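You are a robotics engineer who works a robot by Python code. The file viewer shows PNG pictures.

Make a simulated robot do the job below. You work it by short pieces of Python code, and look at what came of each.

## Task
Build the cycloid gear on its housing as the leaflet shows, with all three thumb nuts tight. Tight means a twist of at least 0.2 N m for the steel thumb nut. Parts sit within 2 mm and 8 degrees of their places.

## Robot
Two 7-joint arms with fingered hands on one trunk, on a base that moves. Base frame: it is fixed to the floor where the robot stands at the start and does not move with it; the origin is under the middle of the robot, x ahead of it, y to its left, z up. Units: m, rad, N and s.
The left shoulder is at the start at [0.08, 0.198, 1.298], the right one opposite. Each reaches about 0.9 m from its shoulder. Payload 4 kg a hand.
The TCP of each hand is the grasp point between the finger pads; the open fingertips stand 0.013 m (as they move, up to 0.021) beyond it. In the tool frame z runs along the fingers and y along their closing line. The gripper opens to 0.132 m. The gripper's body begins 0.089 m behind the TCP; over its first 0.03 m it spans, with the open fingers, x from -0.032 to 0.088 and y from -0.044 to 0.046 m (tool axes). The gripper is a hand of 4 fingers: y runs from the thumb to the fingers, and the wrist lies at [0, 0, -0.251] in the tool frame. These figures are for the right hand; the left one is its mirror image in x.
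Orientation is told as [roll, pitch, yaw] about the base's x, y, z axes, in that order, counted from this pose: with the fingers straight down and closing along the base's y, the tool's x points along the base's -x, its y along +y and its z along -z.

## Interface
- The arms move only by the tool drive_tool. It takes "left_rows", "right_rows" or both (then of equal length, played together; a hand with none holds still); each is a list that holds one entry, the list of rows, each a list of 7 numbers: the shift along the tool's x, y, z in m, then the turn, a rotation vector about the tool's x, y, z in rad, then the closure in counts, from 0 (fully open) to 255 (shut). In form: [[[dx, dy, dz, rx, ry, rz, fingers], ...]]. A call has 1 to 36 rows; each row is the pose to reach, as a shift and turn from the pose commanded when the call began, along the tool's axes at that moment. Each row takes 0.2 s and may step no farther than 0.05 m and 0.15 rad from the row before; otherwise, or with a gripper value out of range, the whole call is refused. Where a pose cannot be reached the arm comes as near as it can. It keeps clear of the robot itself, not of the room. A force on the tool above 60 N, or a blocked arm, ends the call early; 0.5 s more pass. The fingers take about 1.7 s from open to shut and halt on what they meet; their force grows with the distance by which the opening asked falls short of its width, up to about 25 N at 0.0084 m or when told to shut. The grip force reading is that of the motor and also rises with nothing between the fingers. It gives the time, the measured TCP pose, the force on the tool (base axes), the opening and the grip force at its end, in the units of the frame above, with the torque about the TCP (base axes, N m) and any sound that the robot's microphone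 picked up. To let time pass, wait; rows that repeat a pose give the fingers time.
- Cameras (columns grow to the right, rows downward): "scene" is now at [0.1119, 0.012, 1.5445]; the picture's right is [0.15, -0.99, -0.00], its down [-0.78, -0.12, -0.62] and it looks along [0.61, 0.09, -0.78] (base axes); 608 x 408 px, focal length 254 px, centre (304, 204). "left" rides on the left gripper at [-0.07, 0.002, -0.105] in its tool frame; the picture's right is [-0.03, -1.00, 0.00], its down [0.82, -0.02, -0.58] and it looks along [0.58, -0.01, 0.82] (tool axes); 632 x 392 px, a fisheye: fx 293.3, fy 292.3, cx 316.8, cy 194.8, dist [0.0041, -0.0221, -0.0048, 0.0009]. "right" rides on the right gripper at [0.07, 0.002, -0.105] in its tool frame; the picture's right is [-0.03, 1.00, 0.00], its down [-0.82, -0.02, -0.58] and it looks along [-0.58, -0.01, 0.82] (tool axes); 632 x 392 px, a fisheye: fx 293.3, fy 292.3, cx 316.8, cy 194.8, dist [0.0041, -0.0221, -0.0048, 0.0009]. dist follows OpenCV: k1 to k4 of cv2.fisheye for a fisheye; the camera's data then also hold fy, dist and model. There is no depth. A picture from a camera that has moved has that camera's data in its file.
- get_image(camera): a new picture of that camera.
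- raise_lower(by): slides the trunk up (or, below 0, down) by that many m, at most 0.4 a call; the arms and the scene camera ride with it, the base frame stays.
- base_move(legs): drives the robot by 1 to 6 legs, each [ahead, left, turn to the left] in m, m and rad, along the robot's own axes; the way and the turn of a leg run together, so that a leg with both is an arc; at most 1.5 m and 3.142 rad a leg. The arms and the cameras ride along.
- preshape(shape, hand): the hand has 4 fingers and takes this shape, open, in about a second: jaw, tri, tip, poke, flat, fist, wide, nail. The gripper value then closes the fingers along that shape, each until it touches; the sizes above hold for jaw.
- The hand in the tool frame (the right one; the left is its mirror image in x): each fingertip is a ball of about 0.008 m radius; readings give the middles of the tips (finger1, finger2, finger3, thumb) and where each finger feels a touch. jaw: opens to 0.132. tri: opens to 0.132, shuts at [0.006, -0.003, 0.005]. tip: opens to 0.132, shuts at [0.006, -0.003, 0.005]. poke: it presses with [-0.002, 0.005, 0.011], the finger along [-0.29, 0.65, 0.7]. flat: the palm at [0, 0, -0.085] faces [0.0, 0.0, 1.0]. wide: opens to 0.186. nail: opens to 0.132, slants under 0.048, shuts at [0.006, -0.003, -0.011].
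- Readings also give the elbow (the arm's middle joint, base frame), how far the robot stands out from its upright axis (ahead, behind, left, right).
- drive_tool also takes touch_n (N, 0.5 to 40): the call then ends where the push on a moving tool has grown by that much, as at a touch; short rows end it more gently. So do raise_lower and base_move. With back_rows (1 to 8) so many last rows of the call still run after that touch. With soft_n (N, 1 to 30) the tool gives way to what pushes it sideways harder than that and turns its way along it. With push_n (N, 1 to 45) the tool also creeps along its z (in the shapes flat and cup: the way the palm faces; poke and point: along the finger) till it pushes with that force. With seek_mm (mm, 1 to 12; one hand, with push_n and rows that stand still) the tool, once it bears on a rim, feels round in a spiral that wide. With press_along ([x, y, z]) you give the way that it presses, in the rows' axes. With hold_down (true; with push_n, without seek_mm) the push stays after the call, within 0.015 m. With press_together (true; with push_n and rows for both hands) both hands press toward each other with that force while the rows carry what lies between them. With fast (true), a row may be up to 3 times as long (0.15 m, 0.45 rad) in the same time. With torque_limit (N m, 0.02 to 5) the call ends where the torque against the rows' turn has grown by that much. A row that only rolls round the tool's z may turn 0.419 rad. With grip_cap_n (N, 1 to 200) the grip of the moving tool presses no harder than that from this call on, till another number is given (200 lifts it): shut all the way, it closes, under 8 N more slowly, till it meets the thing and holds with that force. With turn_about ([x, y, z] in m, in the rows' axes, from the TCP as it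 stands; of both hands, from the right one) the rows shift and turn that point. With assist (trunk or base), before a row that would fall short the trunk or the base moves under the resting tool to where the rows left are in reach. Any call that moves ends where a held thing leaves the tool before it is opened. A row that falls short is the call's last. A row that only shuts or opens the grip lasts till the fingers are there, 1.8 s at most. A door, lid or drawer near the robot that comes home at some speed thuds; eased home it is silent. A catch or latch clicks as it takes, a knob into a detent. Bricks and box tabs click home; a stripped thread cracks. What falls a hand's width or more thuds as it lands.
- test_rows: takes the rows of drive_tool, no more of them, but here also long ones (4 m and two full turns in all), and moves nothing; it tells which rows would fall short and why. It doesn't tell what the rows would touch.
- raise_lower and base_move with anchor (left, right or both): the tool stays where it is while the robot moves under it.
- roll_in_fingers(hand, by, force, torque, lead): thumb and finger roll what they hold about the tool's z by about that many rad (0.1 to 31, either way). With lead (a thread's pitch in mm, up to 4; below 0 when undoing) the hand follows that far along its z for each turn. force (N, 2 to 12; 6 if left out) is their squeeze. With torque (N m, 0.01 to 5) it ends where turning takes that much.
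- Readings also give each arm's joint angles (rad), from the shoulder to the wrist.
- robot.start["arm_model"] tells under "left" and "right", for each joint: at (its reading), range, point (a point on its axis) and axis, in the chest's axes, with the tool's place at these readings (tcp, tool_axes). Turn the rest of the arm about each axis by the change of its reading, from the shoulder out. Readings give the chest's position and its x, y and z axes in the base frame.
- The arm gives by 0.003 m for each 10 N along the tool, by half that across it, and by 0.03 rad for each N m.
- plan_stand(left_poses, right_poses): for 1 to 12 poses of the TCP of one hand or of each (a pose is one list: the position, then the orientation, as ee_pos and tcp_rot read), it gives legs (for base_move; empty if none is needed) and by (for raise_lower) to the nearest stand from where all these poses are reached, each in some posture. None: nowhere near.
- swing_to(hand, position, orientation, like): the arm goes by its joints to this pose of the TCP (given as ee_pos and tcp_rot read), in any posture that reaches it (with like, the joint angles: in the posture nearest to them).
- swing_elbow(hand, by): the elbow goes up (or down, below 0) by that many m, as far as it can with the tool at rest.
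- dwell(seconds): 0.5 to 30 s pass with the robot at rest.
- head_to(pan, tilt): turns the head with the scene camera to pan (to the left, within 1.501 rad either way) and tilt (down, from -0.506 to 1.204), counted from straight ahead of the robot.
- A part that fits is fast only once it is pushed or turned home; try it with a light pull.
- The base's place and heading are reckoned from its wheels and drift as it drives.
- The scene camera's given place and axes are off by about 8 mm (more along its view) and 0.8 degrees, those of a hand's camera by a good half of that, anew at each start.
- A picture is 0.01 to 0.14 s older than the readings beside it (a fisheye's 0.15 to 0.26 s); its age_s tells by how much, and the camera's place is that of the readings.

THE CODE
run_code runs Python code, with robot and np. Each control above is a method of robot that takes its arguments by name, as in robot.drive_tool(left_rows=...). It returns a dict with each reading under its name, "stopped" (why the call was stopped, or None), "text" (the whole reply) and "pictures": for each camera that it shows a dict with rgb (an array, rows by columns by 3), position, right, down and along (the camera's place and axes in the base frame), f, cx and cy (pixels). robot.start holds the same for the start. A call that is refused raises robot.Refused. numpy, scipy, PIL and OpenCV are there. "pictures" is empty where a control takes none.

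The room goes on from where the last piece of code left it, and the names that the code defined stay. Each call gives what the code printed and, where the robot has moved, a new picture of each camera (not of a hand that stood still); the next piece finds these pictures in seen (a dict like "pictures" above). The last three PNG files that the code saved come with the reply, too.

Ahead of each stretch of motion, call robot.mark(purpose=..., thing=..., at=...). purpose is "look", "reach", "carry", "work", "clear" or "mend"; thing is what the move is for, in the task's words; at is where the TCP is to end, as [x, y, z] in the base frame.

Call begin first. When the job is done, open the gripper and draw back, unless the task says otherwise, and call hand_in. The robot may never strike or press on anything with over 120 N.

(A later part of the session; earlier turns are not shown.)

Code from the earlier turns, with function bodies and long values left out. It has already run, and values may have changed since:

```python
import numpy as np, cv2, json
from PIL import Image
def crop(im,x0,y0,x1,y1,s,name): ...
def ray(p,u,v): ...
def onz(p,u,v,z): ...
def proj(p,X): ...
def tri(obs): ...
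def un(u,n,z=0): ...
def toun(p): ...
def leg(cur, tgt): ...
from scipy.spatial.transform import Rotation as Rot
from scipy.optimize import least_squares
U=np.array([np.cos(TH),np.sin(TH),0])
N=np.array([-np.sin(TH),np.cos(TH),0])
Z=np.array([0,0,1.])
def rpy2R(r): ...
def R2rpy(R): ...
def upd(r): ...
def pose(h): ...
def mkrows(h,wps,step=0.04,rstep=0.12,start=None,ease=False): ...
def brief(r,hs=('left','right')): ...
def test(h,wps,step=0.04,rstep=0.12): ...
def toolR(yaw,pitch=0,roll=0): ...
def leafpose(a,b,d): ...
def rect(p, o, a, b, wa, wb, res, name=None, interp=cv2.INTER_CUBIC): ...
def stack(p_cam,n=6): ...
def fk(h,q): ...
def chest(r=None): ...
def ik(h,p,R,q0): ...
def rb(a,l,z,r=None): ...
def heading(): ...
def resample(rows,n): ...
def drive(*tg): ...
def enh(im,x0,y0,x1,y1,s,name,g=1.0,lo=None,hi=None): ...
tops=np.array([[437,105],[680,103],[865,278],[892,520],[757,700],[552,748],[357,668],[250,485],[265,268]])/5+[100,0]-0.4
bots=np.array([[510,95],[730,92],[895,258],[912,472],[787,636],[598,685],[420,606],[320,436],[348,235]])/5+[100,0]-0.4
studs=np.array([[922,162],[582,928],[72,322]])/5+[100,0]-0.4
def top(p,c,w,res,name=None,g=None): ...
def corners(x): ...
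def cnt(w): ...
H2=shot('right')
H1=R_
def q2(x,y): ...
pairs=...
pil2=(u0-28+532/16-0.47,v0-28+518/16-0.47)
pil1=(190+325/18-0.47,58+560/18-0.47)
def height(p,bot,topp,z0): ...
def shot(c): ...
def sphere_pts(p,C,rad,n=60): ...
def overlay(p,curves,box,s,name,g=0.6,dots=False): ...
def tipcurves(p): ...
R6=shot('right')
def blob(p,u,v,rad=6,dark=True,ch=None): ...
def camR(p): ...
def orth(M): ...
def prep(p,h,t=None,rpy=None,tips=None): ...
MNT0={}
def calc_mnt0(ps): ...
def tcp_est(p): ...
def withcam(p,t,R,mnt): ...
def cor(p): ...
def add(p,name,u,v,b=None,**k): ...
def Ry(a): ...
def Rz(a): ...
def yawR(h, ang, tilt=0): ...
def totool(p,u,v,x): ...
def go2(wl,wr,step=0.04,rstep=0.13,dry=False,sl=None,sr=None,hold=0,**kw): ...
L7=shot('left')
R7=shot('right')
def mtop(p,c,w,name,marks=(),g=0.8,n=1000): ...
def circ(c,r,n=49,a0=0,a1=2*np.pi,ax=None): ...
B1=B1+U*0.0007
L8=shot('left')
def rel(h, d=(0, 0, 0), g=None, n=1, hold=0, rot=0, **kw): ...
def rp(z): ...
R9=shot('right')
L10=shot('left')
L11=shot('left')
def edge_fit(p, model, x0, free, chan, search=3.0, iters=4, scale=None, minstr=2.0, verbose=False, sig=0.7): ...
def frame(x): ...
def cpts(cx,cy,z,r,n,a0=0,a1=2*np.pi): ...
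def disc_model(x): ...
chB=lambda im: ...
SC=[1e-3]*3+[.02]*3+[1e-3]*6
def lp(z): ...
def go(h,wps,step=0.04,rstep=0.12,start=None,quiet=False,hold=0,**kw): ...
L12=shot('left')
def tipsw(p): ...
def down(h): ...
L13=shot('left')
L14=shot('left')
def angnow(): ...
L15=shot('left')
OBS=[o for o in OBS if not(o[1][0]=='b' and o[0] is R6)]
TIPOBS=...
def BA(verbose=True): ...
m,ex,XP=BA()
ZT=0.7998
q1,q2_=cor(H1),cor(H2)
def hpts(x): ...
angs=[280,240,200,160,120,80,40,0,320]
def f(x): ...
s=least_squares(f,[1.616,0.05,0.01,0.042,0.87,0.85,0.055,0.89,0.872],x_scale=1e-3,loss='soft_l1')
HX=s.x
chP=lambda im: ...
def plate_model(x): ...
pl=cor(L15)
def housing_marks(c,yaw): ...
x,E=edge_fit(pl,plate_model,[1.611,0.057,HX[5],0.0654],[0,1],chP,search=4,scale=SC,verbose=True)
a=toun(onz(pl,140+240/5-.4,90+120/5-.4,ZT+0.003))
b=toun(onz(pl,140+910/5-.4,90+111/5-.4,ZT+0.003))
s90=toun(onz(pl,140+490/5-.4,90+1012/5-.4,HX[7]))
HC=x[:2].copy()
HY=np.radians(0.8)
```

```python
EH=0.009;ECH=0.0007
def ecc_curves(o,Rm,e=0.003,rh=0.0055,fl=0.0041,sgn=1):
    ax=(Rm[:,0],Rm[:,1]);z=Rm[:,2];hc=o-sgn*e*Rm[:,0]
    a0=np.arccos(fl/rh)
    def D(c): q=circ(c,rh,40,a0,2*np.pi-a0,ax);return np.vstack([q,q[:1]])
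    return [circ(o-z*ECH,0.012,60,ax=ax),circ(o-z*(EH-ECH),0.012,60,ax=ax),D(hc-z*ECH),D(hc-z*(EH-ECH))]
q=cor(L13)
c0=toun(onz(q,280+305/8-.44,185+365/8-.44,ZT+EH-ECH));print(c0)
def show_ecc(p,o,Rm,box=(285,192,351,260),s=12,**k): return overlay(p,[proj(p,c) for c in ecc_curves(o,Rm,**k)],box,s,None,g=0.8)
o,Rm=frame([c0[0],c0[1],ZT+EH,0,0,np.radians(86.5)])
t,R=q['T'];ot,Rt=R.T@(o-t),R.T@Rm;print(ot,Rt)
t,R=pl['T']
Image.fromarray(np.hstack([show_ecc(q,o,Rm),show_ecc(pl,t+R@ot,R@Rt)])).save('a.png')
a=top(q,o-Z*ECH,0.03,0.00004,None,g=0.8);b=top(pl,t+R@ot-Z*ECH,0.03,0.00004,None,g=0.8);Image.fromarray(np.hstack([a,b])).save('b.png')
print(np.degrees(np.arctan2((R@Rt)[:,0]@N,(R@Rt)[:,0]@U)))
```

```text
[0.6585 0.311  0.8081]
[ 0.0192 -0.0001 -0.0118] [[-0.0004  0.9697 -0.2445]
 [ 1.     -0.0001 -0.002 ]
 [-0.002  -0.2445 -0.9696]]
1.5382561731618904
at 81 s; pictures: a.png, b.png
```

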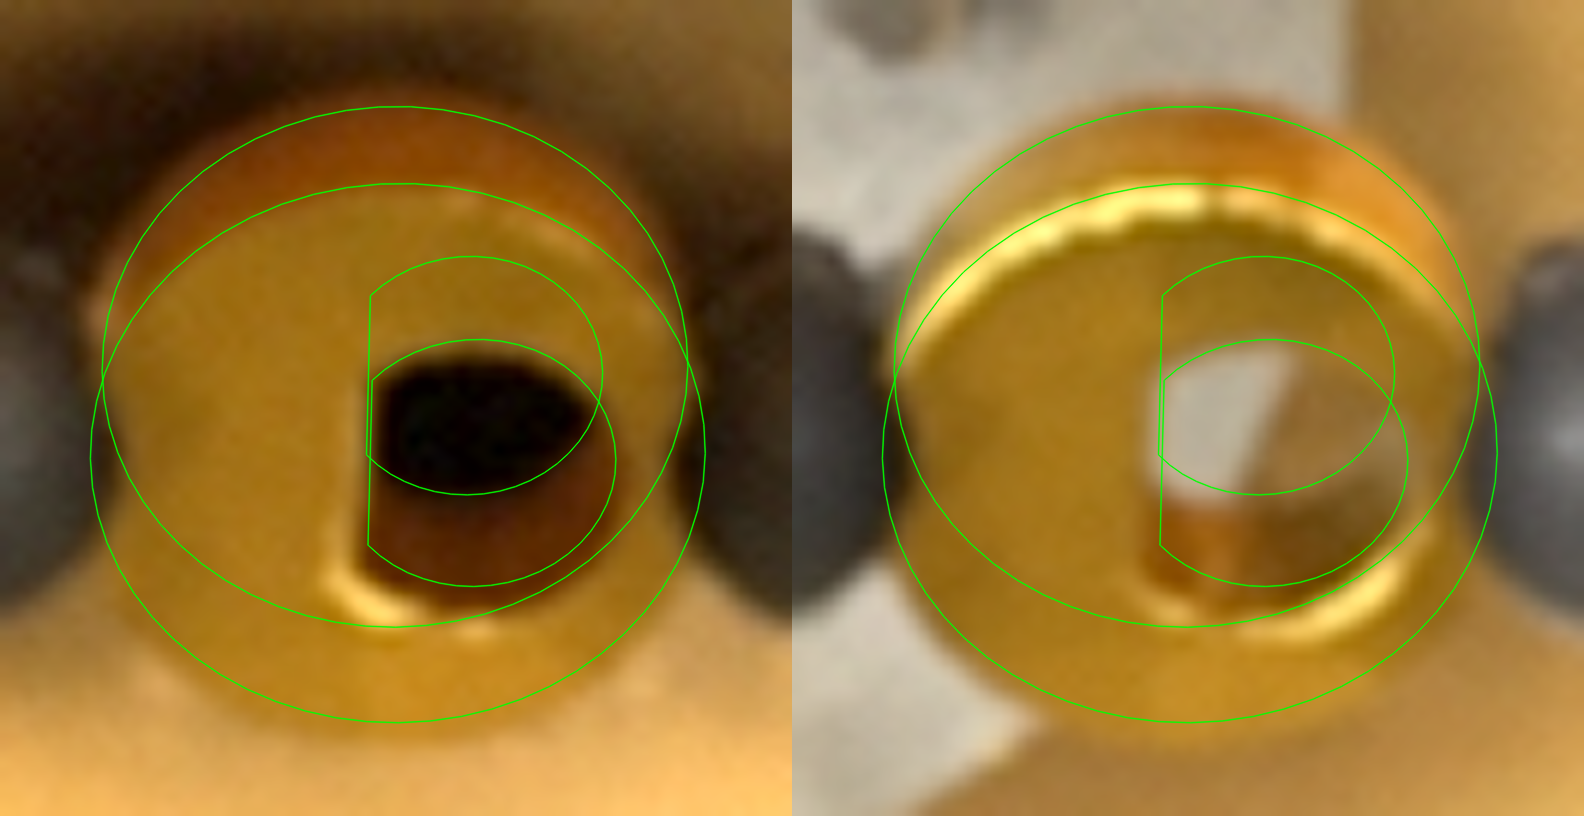

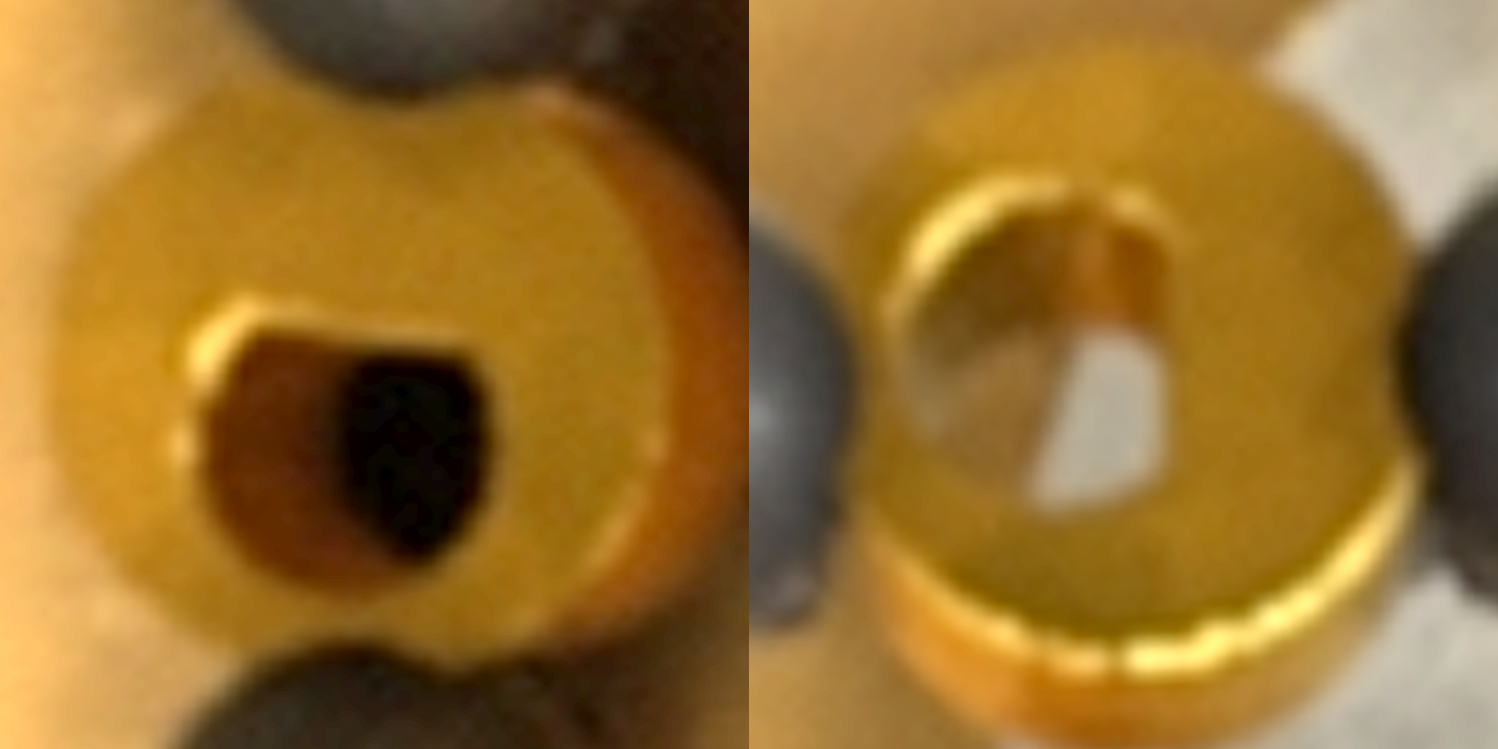

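```python
for nm,p,pts in (('open36',L11,[(198,151.3,-0.027),(441.6,153.2,-0.027),(170+232/5,120+520/5,0.009),(170+1248/5,120+535/5,0.009),(123,196,-0.028)]),('shut',L15,[(140+568/5,90+278/5,-0.027),(396,151,-0.027),(140+450/5,90+662/5,0.009),(407,223,0.009),(140+172/5,90+458/5,-0.028)])):
    print(nm,[totool(p,u-.4,v-.4,x).round(4).tolist() for u,v,x in pts])
print('joint radius',np.linalg.norm(totool(L15,140+475/5,90+290/5,-0.027)-totool(L15,140+668/5,90+280/5,-0.027))/2)
# stand-off top from H1/H2
P=lambda r,a,z:un(HX[0]+r*np.cos(HX[2]+np.radians(a)),HX[1]+r*np.sin(HX[2]+np.radians(a)),z)
cv=[proj(q2_,circ(P(HX[6],a,z),0.0055)) for a in (90,210) for z in (0.877,)]+[proj(q2_,circ(P(HX[6],a,HX[7]),0.0025)) for a in (90,210)]+[proj(q2_,circ(P(0,0,z),0.0055)) for z in (0.866,HX[5])]
overlay(q2_,cv,(290,10,480,190),6,'a.png')
cv=[proj(q1,circ(P(HX[6],a,z),0.0055)) for a in (90,330) for z in (0.877,)]+[proj(q1,circ(P(HX[6],a,HX[7]),0.0025)) for a in (90,330)]+[proj(q1,circ(P(0,0,z),0.0055)) for z in (0.866,HX[5])]
overlay(q1,cv,(100,30,250,200),6,'b.png')
```

```text
open36 [[-0.027, 0.0451, -0.0212], [-0.027, -0.0461, -0.0183], [0.009, 0.0445, -0.0201], [0.009, -0.0448, -0.02], [-0.028, 0.0605, -0.0512]]
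shut [[-0.027, 0.0247, -0.017], [-0.027, -0.0273, -0.0187], [0.009, 0.0385, -0.0187], [0.009, -0.0395, -0.0172], [-0.028, 0.0451, -0.0432]]
joint radius 0.007050713117919492
at 81 s; pictures: a.png, b.png
```

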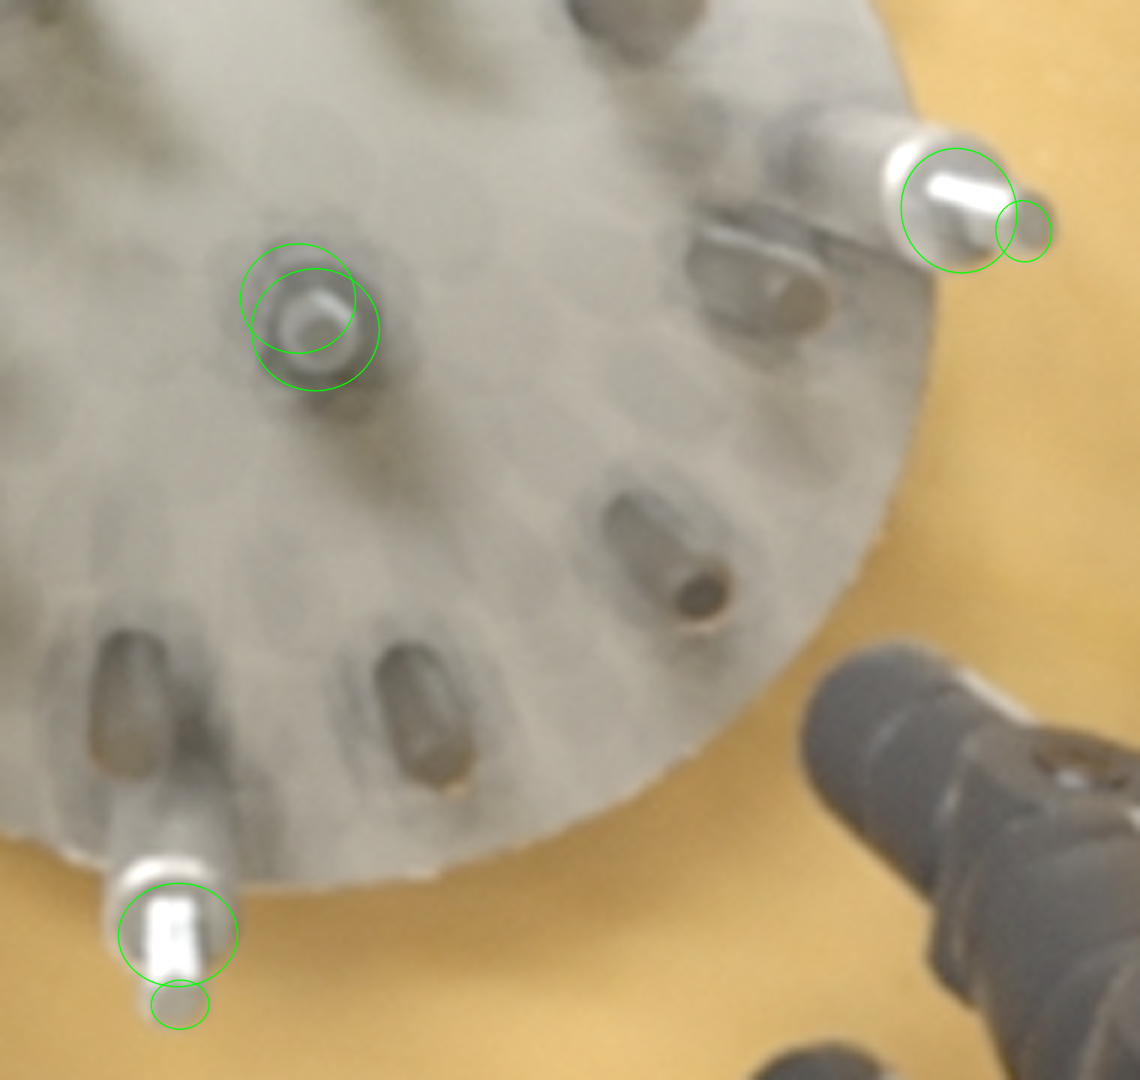

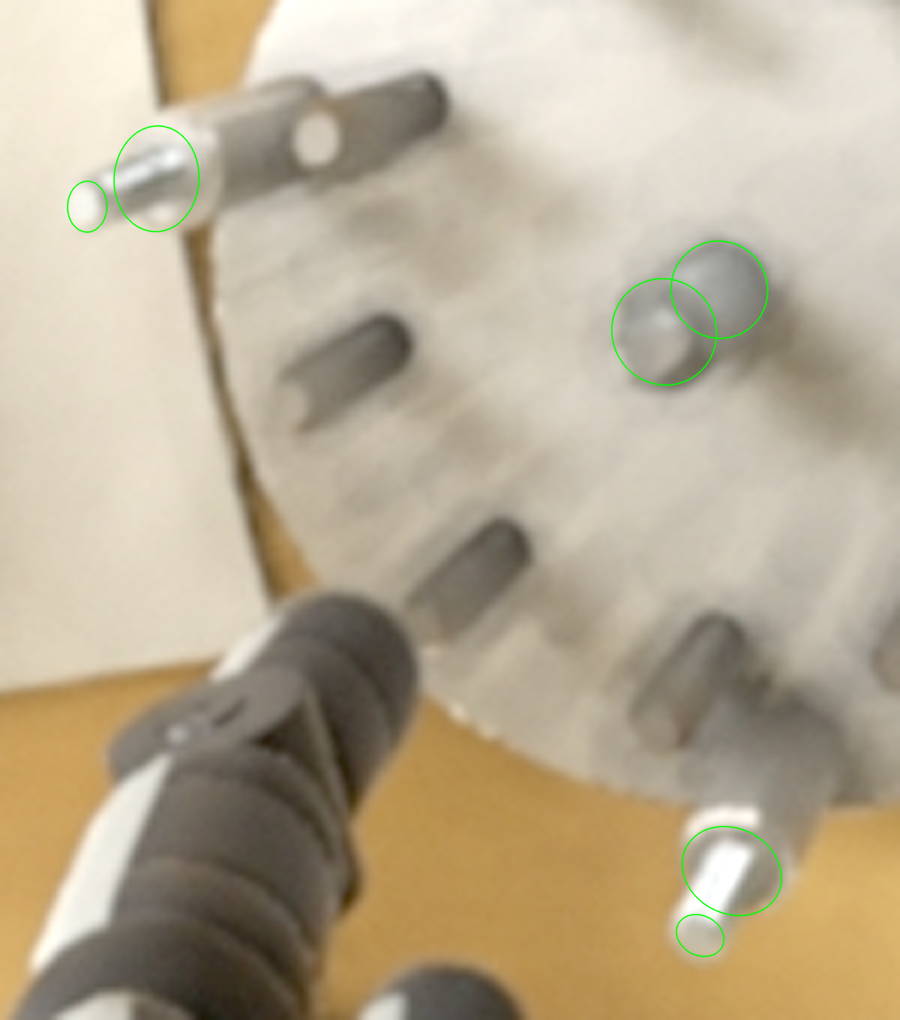

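```python
def finger_caps(tips,shape='nail'):
    caps=[]
    for t in tips:
        s=np.sign(t[1]);y=abs(t[1]);x=t[0]
        if shape=='nail':
            j=np.array([x,s*(y+0.0203-0.06*(y-0.006)),-0.018-0.1*(y-0.006)]);m=np.array([x,s*(0.046+0.72*(y-0.006)),-0.043-0.4*(y-0.006)])
        else:
            j=np.array([x,s*(y+np.interp(y,[0.008,0.033,0.074],[0.015,0.0113,0.004])),-0.013]);m=np.array([x,s*np.interp(y,[0.008,0.033,0.074],[0.036,0.051,0.068]),-0.0465])
        caps+=[(np.array(t),j,0.0078),(j,m,0.0085)]
        d=(np.array(t)-j);d/=np.linalg.norm(d);b=np.array([0,-s*d[2]*-1,-s*d[1]*1]) # back of the finger
        b=np.array([0,s*abs(d[2]),abs(d[1])])
        caps+=[(np.array(t)+d*0.007+b*0.006+[-.0035,0,0],np.array(t)+d*0.007+b*0.006+[.0035,0,0],0.001)]
    return caps
def posts(c,yaw):
    P=lambda r,a:un(c[0]+r*np.cos(yaw+np.radians(a)),c[1]+r*np.sin(yaw+np.radians(a)),0)[:2]
    return [('pin%d'%a,P(0.042,a),0.0035,HX[4]) for a in angs]+[('off%d'%a,P(0.0554,a),0.006,0.876) for a in(90,210,330)]+[('stud%d'%a,P(0.0554,a),0.003,HX[7]) for a in(90,210,330)]
def clearance(t,R,tips,shape='nail',c=None,yaw=None,k=3):
    out=[]
    for nm,xy,rad,zt in posts(HC if c is None else c,HY if yaw is None else yaw):
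        best=1
        for a,b,r_ in finger_caps(tips,shape):
            X=t+(a+np.linspace(0,1,12)[:,None]*(b-a))@R.T
            dr=np.linalg.norm(X[:,:2]-xy,axis=1)-rad;dz=X[:,2]-zt
            d=np.where((dr>0)&(dz>0),np.hypot(dr,dz),np.maximum(dr,dz))-r_;best=min(best,d.min())
        out.append((round(best*1000,1),nm))
    return [(float(a),b) for a,b in sorted(out)[:k]]
HY=np.radians(1.2)
def ntips(yn,yf): return [[-0.018,yn,-0.0115],[0.018,yf,-0.0118],[0.018,-yf,-0.0118],[-0.018,-yn,-0.0115]]
for tilt in (14,25,35):
    for zb in (0.866,0.863,0.861,0.859):
        R=yawR('left',91.2,tilt);t=un(HC[0]+0.003,HC[1],zb+0.009)-R@np.array([0.0188,0,-0.0118])
        print(tilt,zb,clearance(t,R,ntips(0.006,0.018)),'| open',clearance(t,R,ntips(0.0215,0.0215)))
```

```text
14 0.866 [(3.7, 'pin0'), (4.8, 'stud330'), (5.7, 'pin280')] | open [(-3.5, 'stud330'), (0.2, 'stud210'), (2.7, 'pin0')]
14 0.863 [(0.9, 'pin0'), (2.9, 'pin280'), (2.9, 'stud330')] | open [(-4.9, 'stud330'), (-1.3, 'stud210'), (-0.1, 'pin0')]
14 0.861 [(-0.9, 'pin0'), (1.0, 'pin280'), (1.5, 'stud330')] | open [(-5.4, 'stud330'), (-2.3, 'stud210'), (-1.9, 'pin0')]
14 0.859 [(-2.9, 'pin0'), (-0.8, 'pin280'), (0.3, 'stud330')] | open [(-6.4, 'stud330'), (-3.8, 'pin0'), (-3.4, 'stud210')]
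25 0.866 [(3.6, 'pin0'), (7.3, 'pin160'), (7.9, 'stud330')] | open [(0.0, 'stud330'), (2.6, 'pin0'), (2.7, 'stud210')]
25 0.863 [(0.8, 'pin0'), (5.0, 'pin160'), (6.0, 'stud330')] | open [(-2.9, 'stud330'), (-0.1, 'pin0'), (0.6, 'stud210')]
25 0.861 [(-1.1, 'pin0'), (3.7, 'pin160'), (4.6, 'stud330')] | open [(-4.7, 'stud330'), (-2.1, 'pin0'), (-0.4, 'stud210')]
25 0.859 [(-3.0, 'pin0'), (2.6, 'pin160'), (3.3, 'stud330')] | open [(-6.3, 'stud330'), (-3.9, 'pin0'), (-1.6, 'stud210')]
35 0.866 [(3.3, 'pin0'), (6.3, 'pin160'), (10.8, 'pin200')] | open [(2.4, 'pin0'), (4.8, 'stud330'), (5.9, 'pin160')]
35 0.863 [(0.5, 'pin0'), (3.9, 'pin160'), (9.1, 'pin200')] | open [(-0.4, 'pin0'), (1.9, 'stud330'), (3.4, 'pin160')]
35 0.861 [(-1.4, 'pin0'), (2.5, 'pin160'), (8.0, 'stud330')] | open [(-2.3, 'pin0'), (-0.1, 'stud330'), (1.9, 'pin160')]
35 0.859 [(-3.3, 'pin0'), (1.2, 'pin160'), (6.8, 'stud330')] | open [(-4.0, 'pin0'), (-2.1, 'stud330'), (0.6, 'pin160')]
at 81 s; pictures: none, as the robot has not moved
```

```python
t,R=pl['T']
ot=ot+R.T@(N*0.0004+U*0.0000)
Rt=R.T@Rz(np.radians(-1.6))@R@Rt     # part axes in the tool frame
hole_t=ot-Rt[:,0]*0.003-Rt[:,2]*EH     # bottom centre of the hole, tool frame
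def place(pt_t,Rt,X,yaw): 
    Rw=np.array([U,N,Z]).T@Rz(yaw);R=Rw@Rt.T;return np.array(X)-R@pt_t,R
def HP(z,du=0,dn=0): return un(HC[0]+du,HC[1]+dn,z)
w1=place(hole_t,Rt,HP(0.905,-0.008,-0.003),HY);w2=place(hole_t,Rt,HP(0.8745),HY)
robot.mark(purpose="carry",thing="brass eccentric",at=list(w2[0]))
r=go('left',[(w1[0],w1[1],None,0.02),(w2[0],w2[1],None,0.008)],start=pl['T'],hold=2)
L16=shot('left');pl=cor(L16)
x,E=edge_fit(pl,plate_model,[HC[0],HC[1],HX[5],0.0654],[0,1],chP,search=3,scale=SC,verbose=True);print(x,HC)
t,R=pl['T'];print('hole',toun(t+R@hole_t),np.degrees(np.arctan2((R@Rt)[:,0]@N,(R@Rt)[:,0]@U)))
overlay(pl,[proj(pl,c) for c in housing_marks(x[:2],HY)],(190,90,450,330),5,'a.png')
enh(L16['rgb'],285,185,355,260,14,'b.png',0.8)
```

```text
t 84.0 stopped None
  left pos [1.4879, -0.6368, 0.8766] un [1.6181 0.0347 0.8766] rot [-0.001, -0.246, -1.951] F [-0.3, 0.2, -0.4] T [-0.05, 0.05, -0.02] w 0.0081 gf 6.4
  > left_mean force: [-0.05, 0.08, -0.41]
  > left_touch: [-, [0.0174, 0.0114, -0.0121], [0.0194, -0.0127, -0.0112], -]
  > right_mean force: [0.36, 0.32, -0.24]
  > right_touch: [[0.0173, 0.0369, 0.0046], [-0.016, 0.0351, 0.0052], [-0.0154, -0.0358, 0.0048], [0.0169, -0.0381, 0.0047]]
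  > left joints allow a turn about the tool's z of: [4.887, -1.396]
n 82 / 120 med 0.286
[1.6138 0.0565 0.8474 0.0654] [1.6116 0.0575]
hole [1.6127 0.0571 0.8742] 1.1138796789214536
at 85 s; pictures: scene, left, a.png, b.png
```

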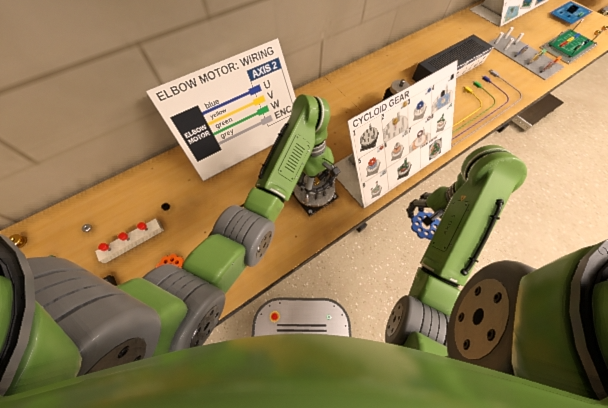

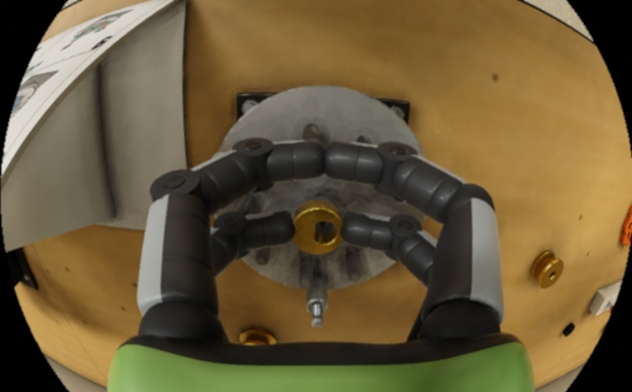

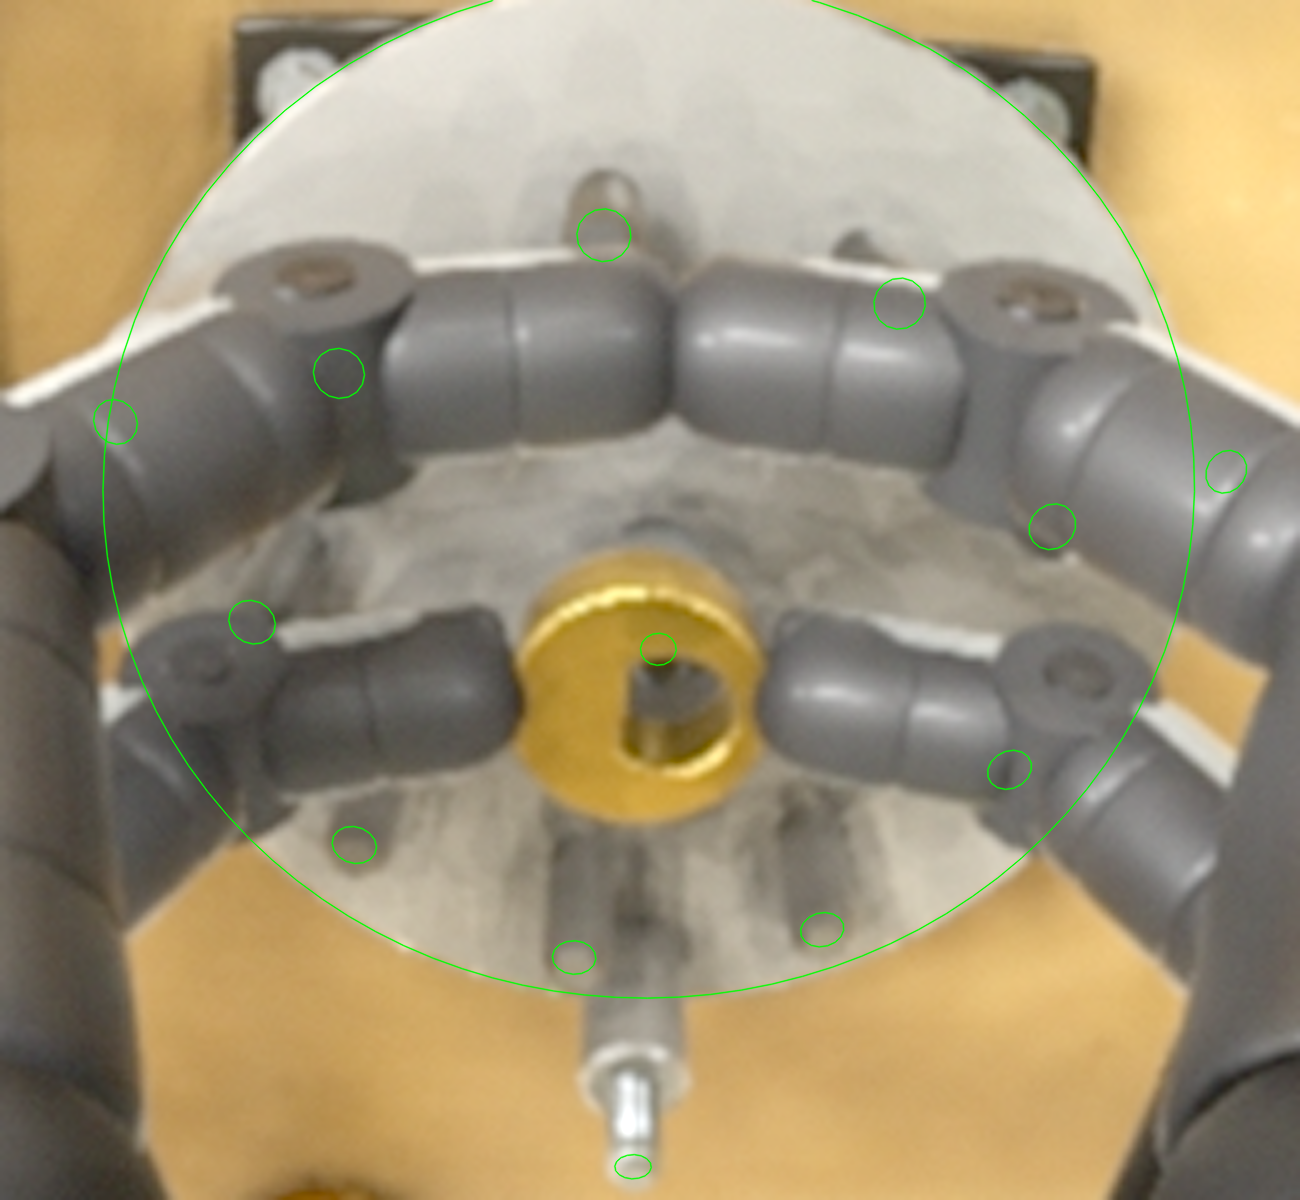

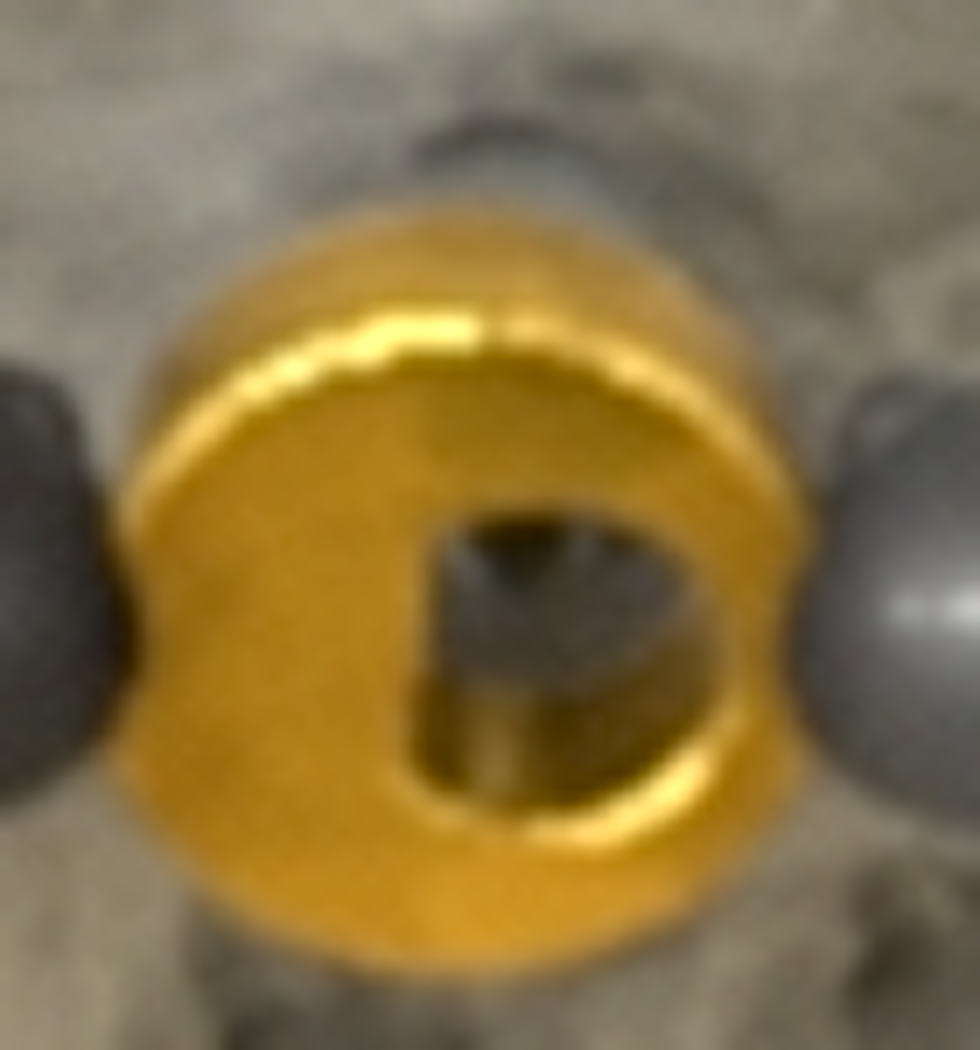

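```python
x2,E=edge_fit(pl,plate_model,x,[0,1,2],chP,search=2,scale=SC,verbose=True);print(x2)
HC=x[:2].copy()
w1=place(hole_t,Rt,HP(0.871),HY);w2=place(hole_t,Rt,HP(0.8605),HY)
r=go('left',[(w1[0],w1[1],None,0.002),(w2[0],w2[1],None,0.001)],start=pl['T'],touch_n=2)
L17=shot('left');pl=cor(L17)
x,E=edge_fit(pl,plate_model,[HC[0],HC[1],HX[5],0.0654],[0,1],chP,search=3,scale=SC,verbose=True);print(x,HC)
t,R=pl['T'];print('hole',toun(t+R@hole_t),np.degrees(np.arctan2((R@Rt)[:,0]@N,(R@Rt)[:,0]@U)))
Image.fromarray(np.hstack([enh(L16['rgb'],285,185,355,260,11,None,0.8),enh(L17['rgb'],285,185,355,260,11,None,0.8)])).save('b.png')
```

```text
n 83 / 120 med 0.253
[1.6136 0.0565 0.8482 0.0654]
t 88.9 stopped stopped in row 9 (left hand): the force on the tool changed by as much as was asked; the commanded pose now lies on the row's line, as far along as the tool got
  left pos [1.4868, -0.6361, 0.8693] un [1.6168 0.0349 0.8693] rot [-0.001, -0.246, -1.951] F [0.1, -0.6, -1.1] T [-0.02, 0.02, 0.01] w 0.0081 gf 5.8
  > left_touch: [-, [0.0187, 0.0124, -0.0126], [0.0188, -0.0127, -0.0125], -]
  > right_touch: [[0.0168, 0.0362, 0.0055], [-0.0159, 0.0349, 0.0045], [-0.0158, -0.0356, 0.0045], [0.0168, -0.0387, 0.0049]]
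  > left joints allow a turn about the tool's z of: [4.887, -1.396]
  > stopped in row 9 (left hand): the force on the tool changed by as much as was asked; the commanded pose now lies on the row's line, as far along as the tool got
n 86 / 120 med 0.363
[1.6134 0.0565 0.8474 0.0654] [1.6138 0.0565]
hole [1.6131 0.0564 0.867 ] 1.0651174900649616
at 90 s; pictures: scene, left, b.png
```

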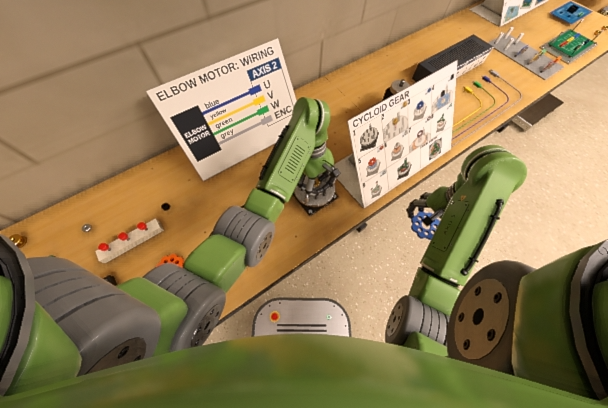

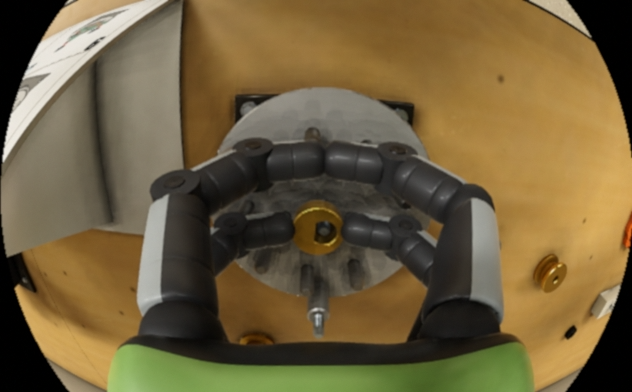

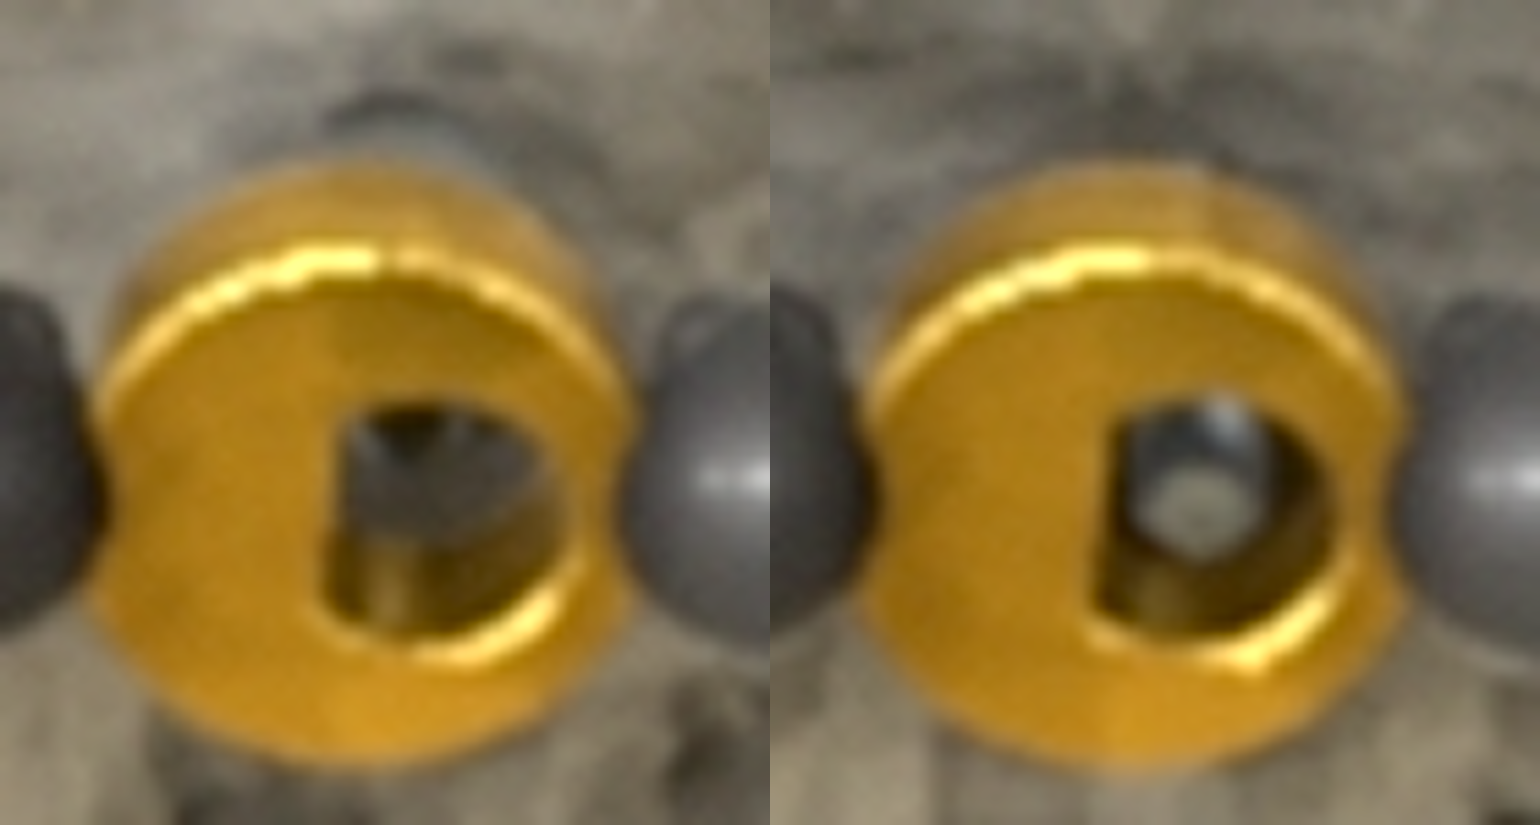

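```python
def ecc_curves(o,Rm,e=0.003,rh=0.0059,fl=0.0046,sgn=1,ro=0.0123):
    ax=(Rm[:,0],Rm[:,1]);z=Rm[:,2];hc=o-sgn*e*Rm[:,0]
    a0=np.arccos(fl/rh)
    def D(c): q=circ(c,rh,40,a0,2*np.pi-a0,ax);return np.vstack([q,q[:1]])
    return [circ(o-z*ECH,ro,60,ax=ax),circ(o-z*(EH-ECH),ro,60,ax=ax),D(hc-z*ECH),D(hc-z*(EH-ECH))]
t,R=pl['T'];hb=t+R@hole_t
x2,E=edge_fit(pl,plate_model,x,[0,1,2],chP,search=2,scale=SC,verbose=True);print(x2)
for dz in (0.005,0.006,0.007):
    X=onz(pl,285+433/11-.45,185+512/11-.45,hb[2]+dz);print(dz,toun(X),toun(X-hb)*1000)
X=onz(pl,285+433/11-.45,185+512/11-.45,hb[2]+0.006)
overlay(pl,[proj(pl,c) for c in ecc_curves(t+R@ot,R@Rt)+[circ(X,0.0019),circ(X-Z*0.002,0.0031),circ(hb+Z*0.006,0.0002)]],(285,192,351,260),15,'a.png',g=0.7)
r=upd(robot.dwell(seconds=0.5));brief(r,('left',))
```

```text
n 89 / 120 med 0.26
[1.6131 0.0564 0.8481 0.0654]
0.005 [1.6129 0.0581 0.872 ] [-0.2076  1.7341  5.    ]
0.006 [1.613  0.0575 0.873 ] [-0.1302  1.1948  6.    ]
0.007 [1.6131 0.057  0.874 ] [-0.0528  0.6555  7.    ]
t 92.0 stopped None
  left pos [1.4867, -0.6362, 0.8693] un [1.6167 0.0348 0.8693] rot [-0.001, -0.246, -1.951] F [-0.6, 0.1, -0.5] T [-0.02, -0.03, 0.02] w 0.0081 gf 6.2
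  > left_mean force: [-0.14, 0.46, -0.11]
  > left_touch: [-, [0.018, 0.0143, -0.0128], [0.0191, -0.013, -0.0122], -]
  > right_mean force: [-0.06, -0.31, -0.61]
  > right_touch: [[0.0173, 0.0365, 0.0051], [-0.0168, 0.0351, 0.005], [-0.0163, -0.0362, 0.0048], [0.0166, -0.0383, 0.0046]]
at 92 s; pictures: scene, a.png
```

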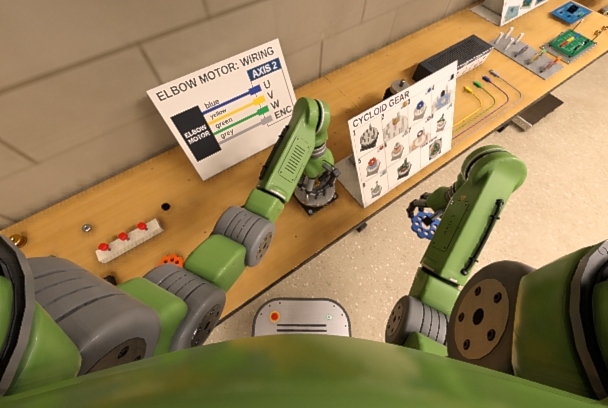

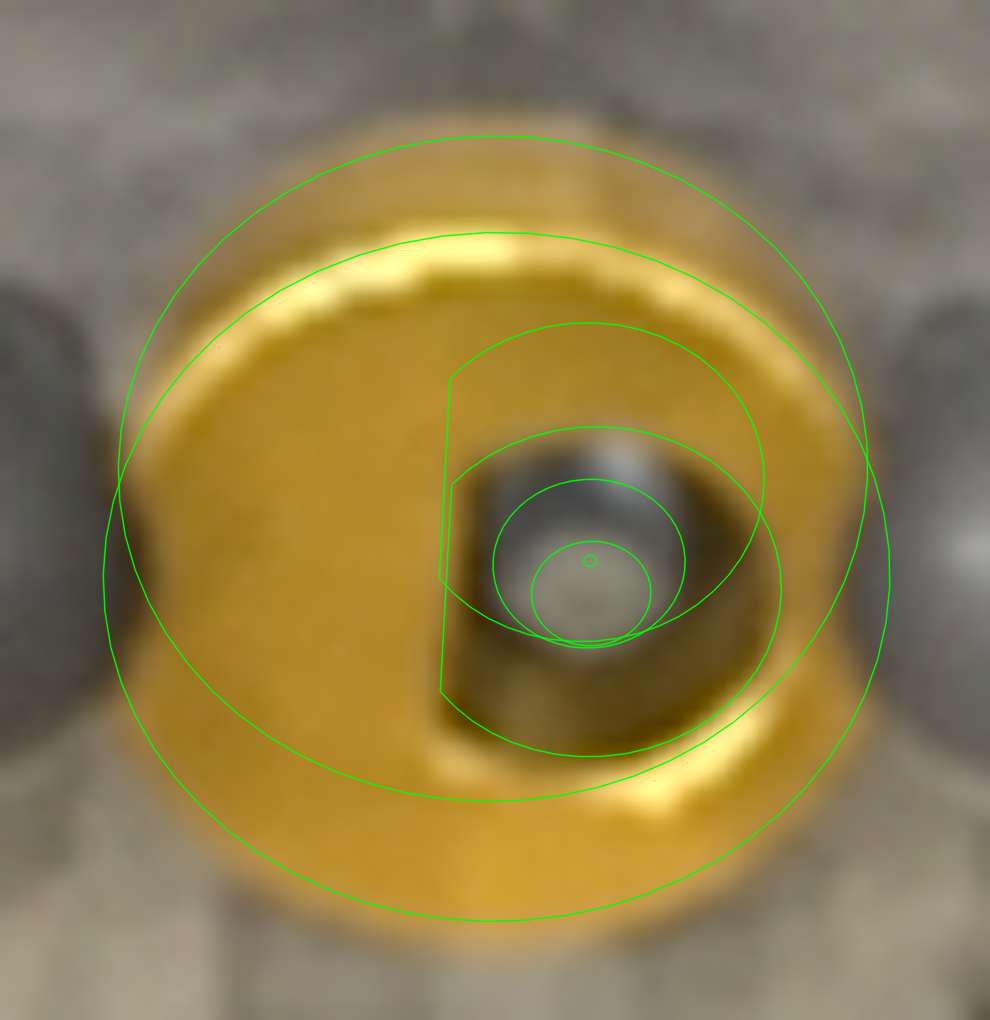

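```python
def hstate(h='left',nm='b.png',prev=None):
    p=shot(h);q=cor(p)
    x,E=edge_fit(q,plate_model,[HC[0],HC[1],HX[5]+0.0007,0.0654],[0,1,2],chP,search=3,scale=SC,verbose=True)
    t,R=q['T'];X=toun(t+R@hole_t);print('housing',x,'hole rel mm',(X-x[:3])*1000,'yaw',np.degrees(np.arctan2((R@Rt)[:,0]@N,(R@Rt)[:,0]@U)))
    ims=[enh(a['rgb'],285,185,355,260,11,None,0.8) for a in ([prev,p] if prev else [p])]
    Image.fromarray(np.hstack(ims)).save(nm);return p,q
r=rel('left',(0,0,-0.006),n=7,touch_n=4)
L18,pl=hstate(prev=L17)
```

```text
t 95.8 stopped stopped in row 5 (left hand): the force on the tool changed by as much as was asked; the commanded pose now lies on the row's line, as far along as the tool got
  left pos [1.4871, -0.6364, 0.869] un [1.6172 0.0348 0.869 ] rot [0.003, -0.244, -1.947] F [-0.7, -0.1, 1.2] T [0.04, -0.01, -0.01] w 0.0084 gf 5.9
  > left_touch: [-, [0.0176, 0.0136, -0.0122], [0.019, -0.0127, -0.0126], -]
  > right_touch: [[0.0168, 0.0369, 0.0051], [-0.0155, 0.0355, 0.0057], [-0.0163, -0.0362, 0.0051], [0.0171, -0.0378, 0.0052]]
  > left joints allow a turn about the tool's z of: [4.887, -1.396]
  > stopped in row 5 (left hand): the force on the tool changed by as much as was asked; the commanded pose now lies on the row's line, as far along as the tool got
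n 88 / 120 med 0.257
housing [1.6137 0.0566 0.8481 0.0654] hole rel mm [ 0.2868 -0.1923 18.8476] yaw 1.32375260299445
at 96 s; pictures: scene, b.png
```

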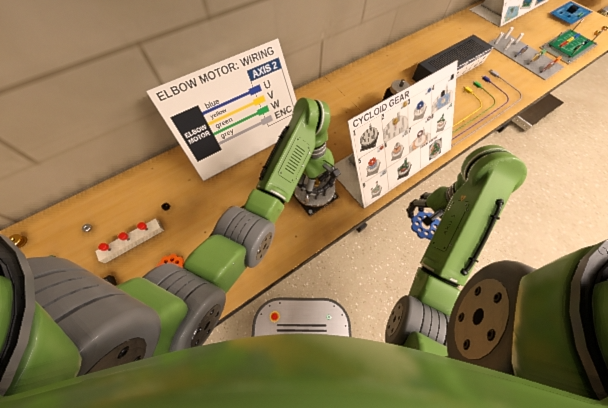

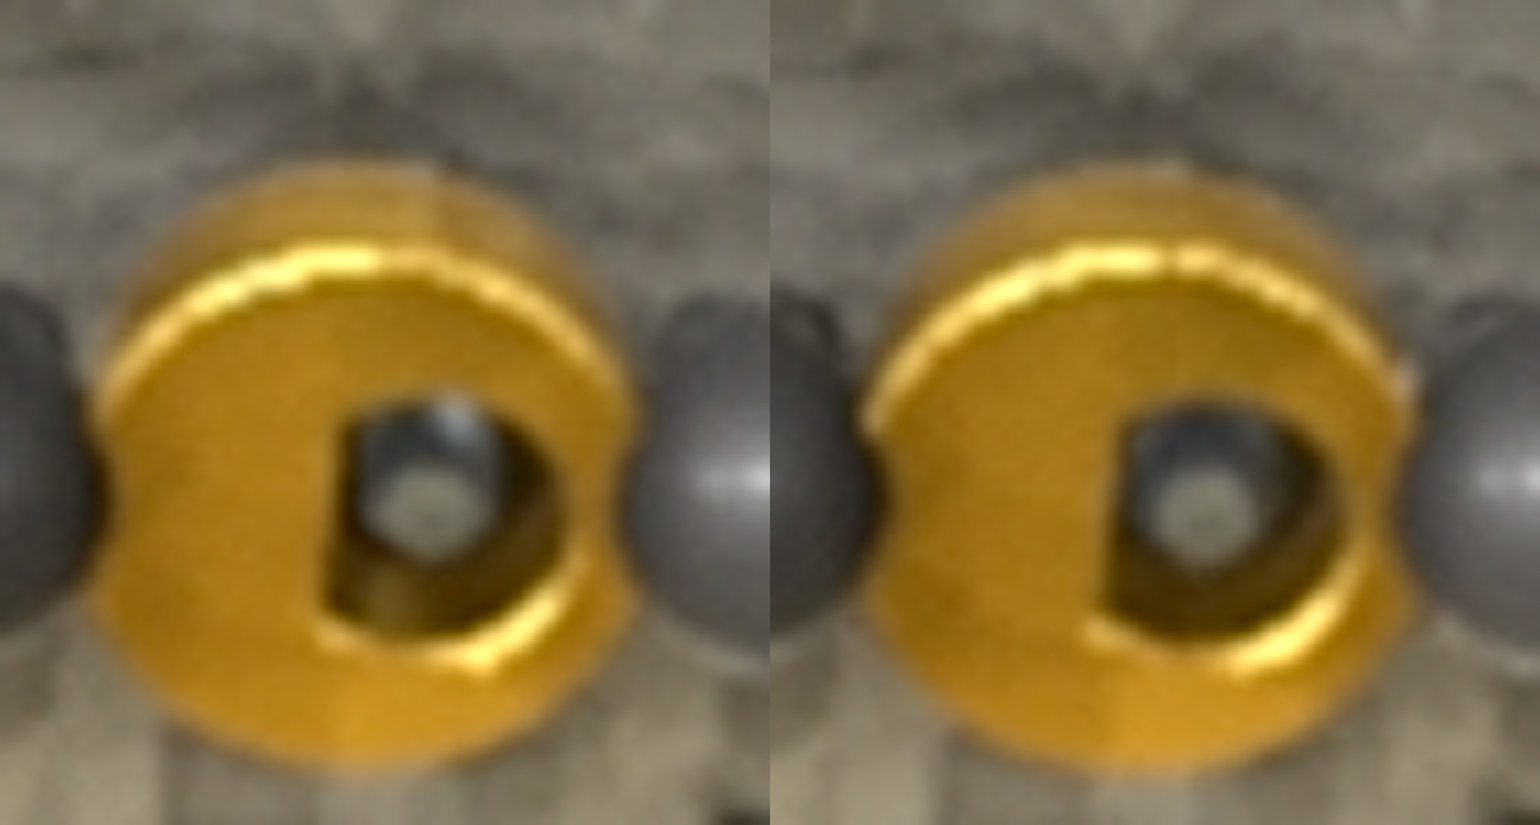

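```python
robot.mark(purpose="work",thing="brass eccentric onto the shaft",at=list(w2[0]))
r=rel('left',(0,0,0),n=1,hold=2,push_n=3,seek_mm=1.5,press_along=down('left'))
L19,pl=hstate(prev=L18)
```

```text
t 114.0 stopped None
  left pos [1.4881, -0.638, 0.8699] un [1.6187 0.0337 0.8699] rot [-0.002, -0.249, -1.946] F [-0.5, 1.1, 0.4] T [-0.01, 0.0, -0.01] w 0.0084 gf 6.5
  > left_mean force: [-0.17, 0.16, 1.47]
  > left_touch: [-, [0.018, 0.0116, -0.012], [0.0191, -0.0137, -0.0121], -]
  > right_mean force: [-0.05, 0.03, -0.42]
  > right_touch: [[0.0171, 0.0368, 0.0042], [-0.016, 0.0346, 0.005], [-0.0161, -0.0351, 0.0049], [0.0184, -0.0383, 0.0048]]
  > left joints allow a turn about the tool's z of: [4.887, -1.396]
  > the left tool went since the first touch: [-0.0001, -0.0012, 0.0011]
n 89 / 120 med 0.246
housing [1.6135 0.0567 0.8479 0.0654] hole rel mm [ 0.6964 -1.4796 19.8729] yaw 1.305624615171066
at 115 s; pictures: scene, b.png
```

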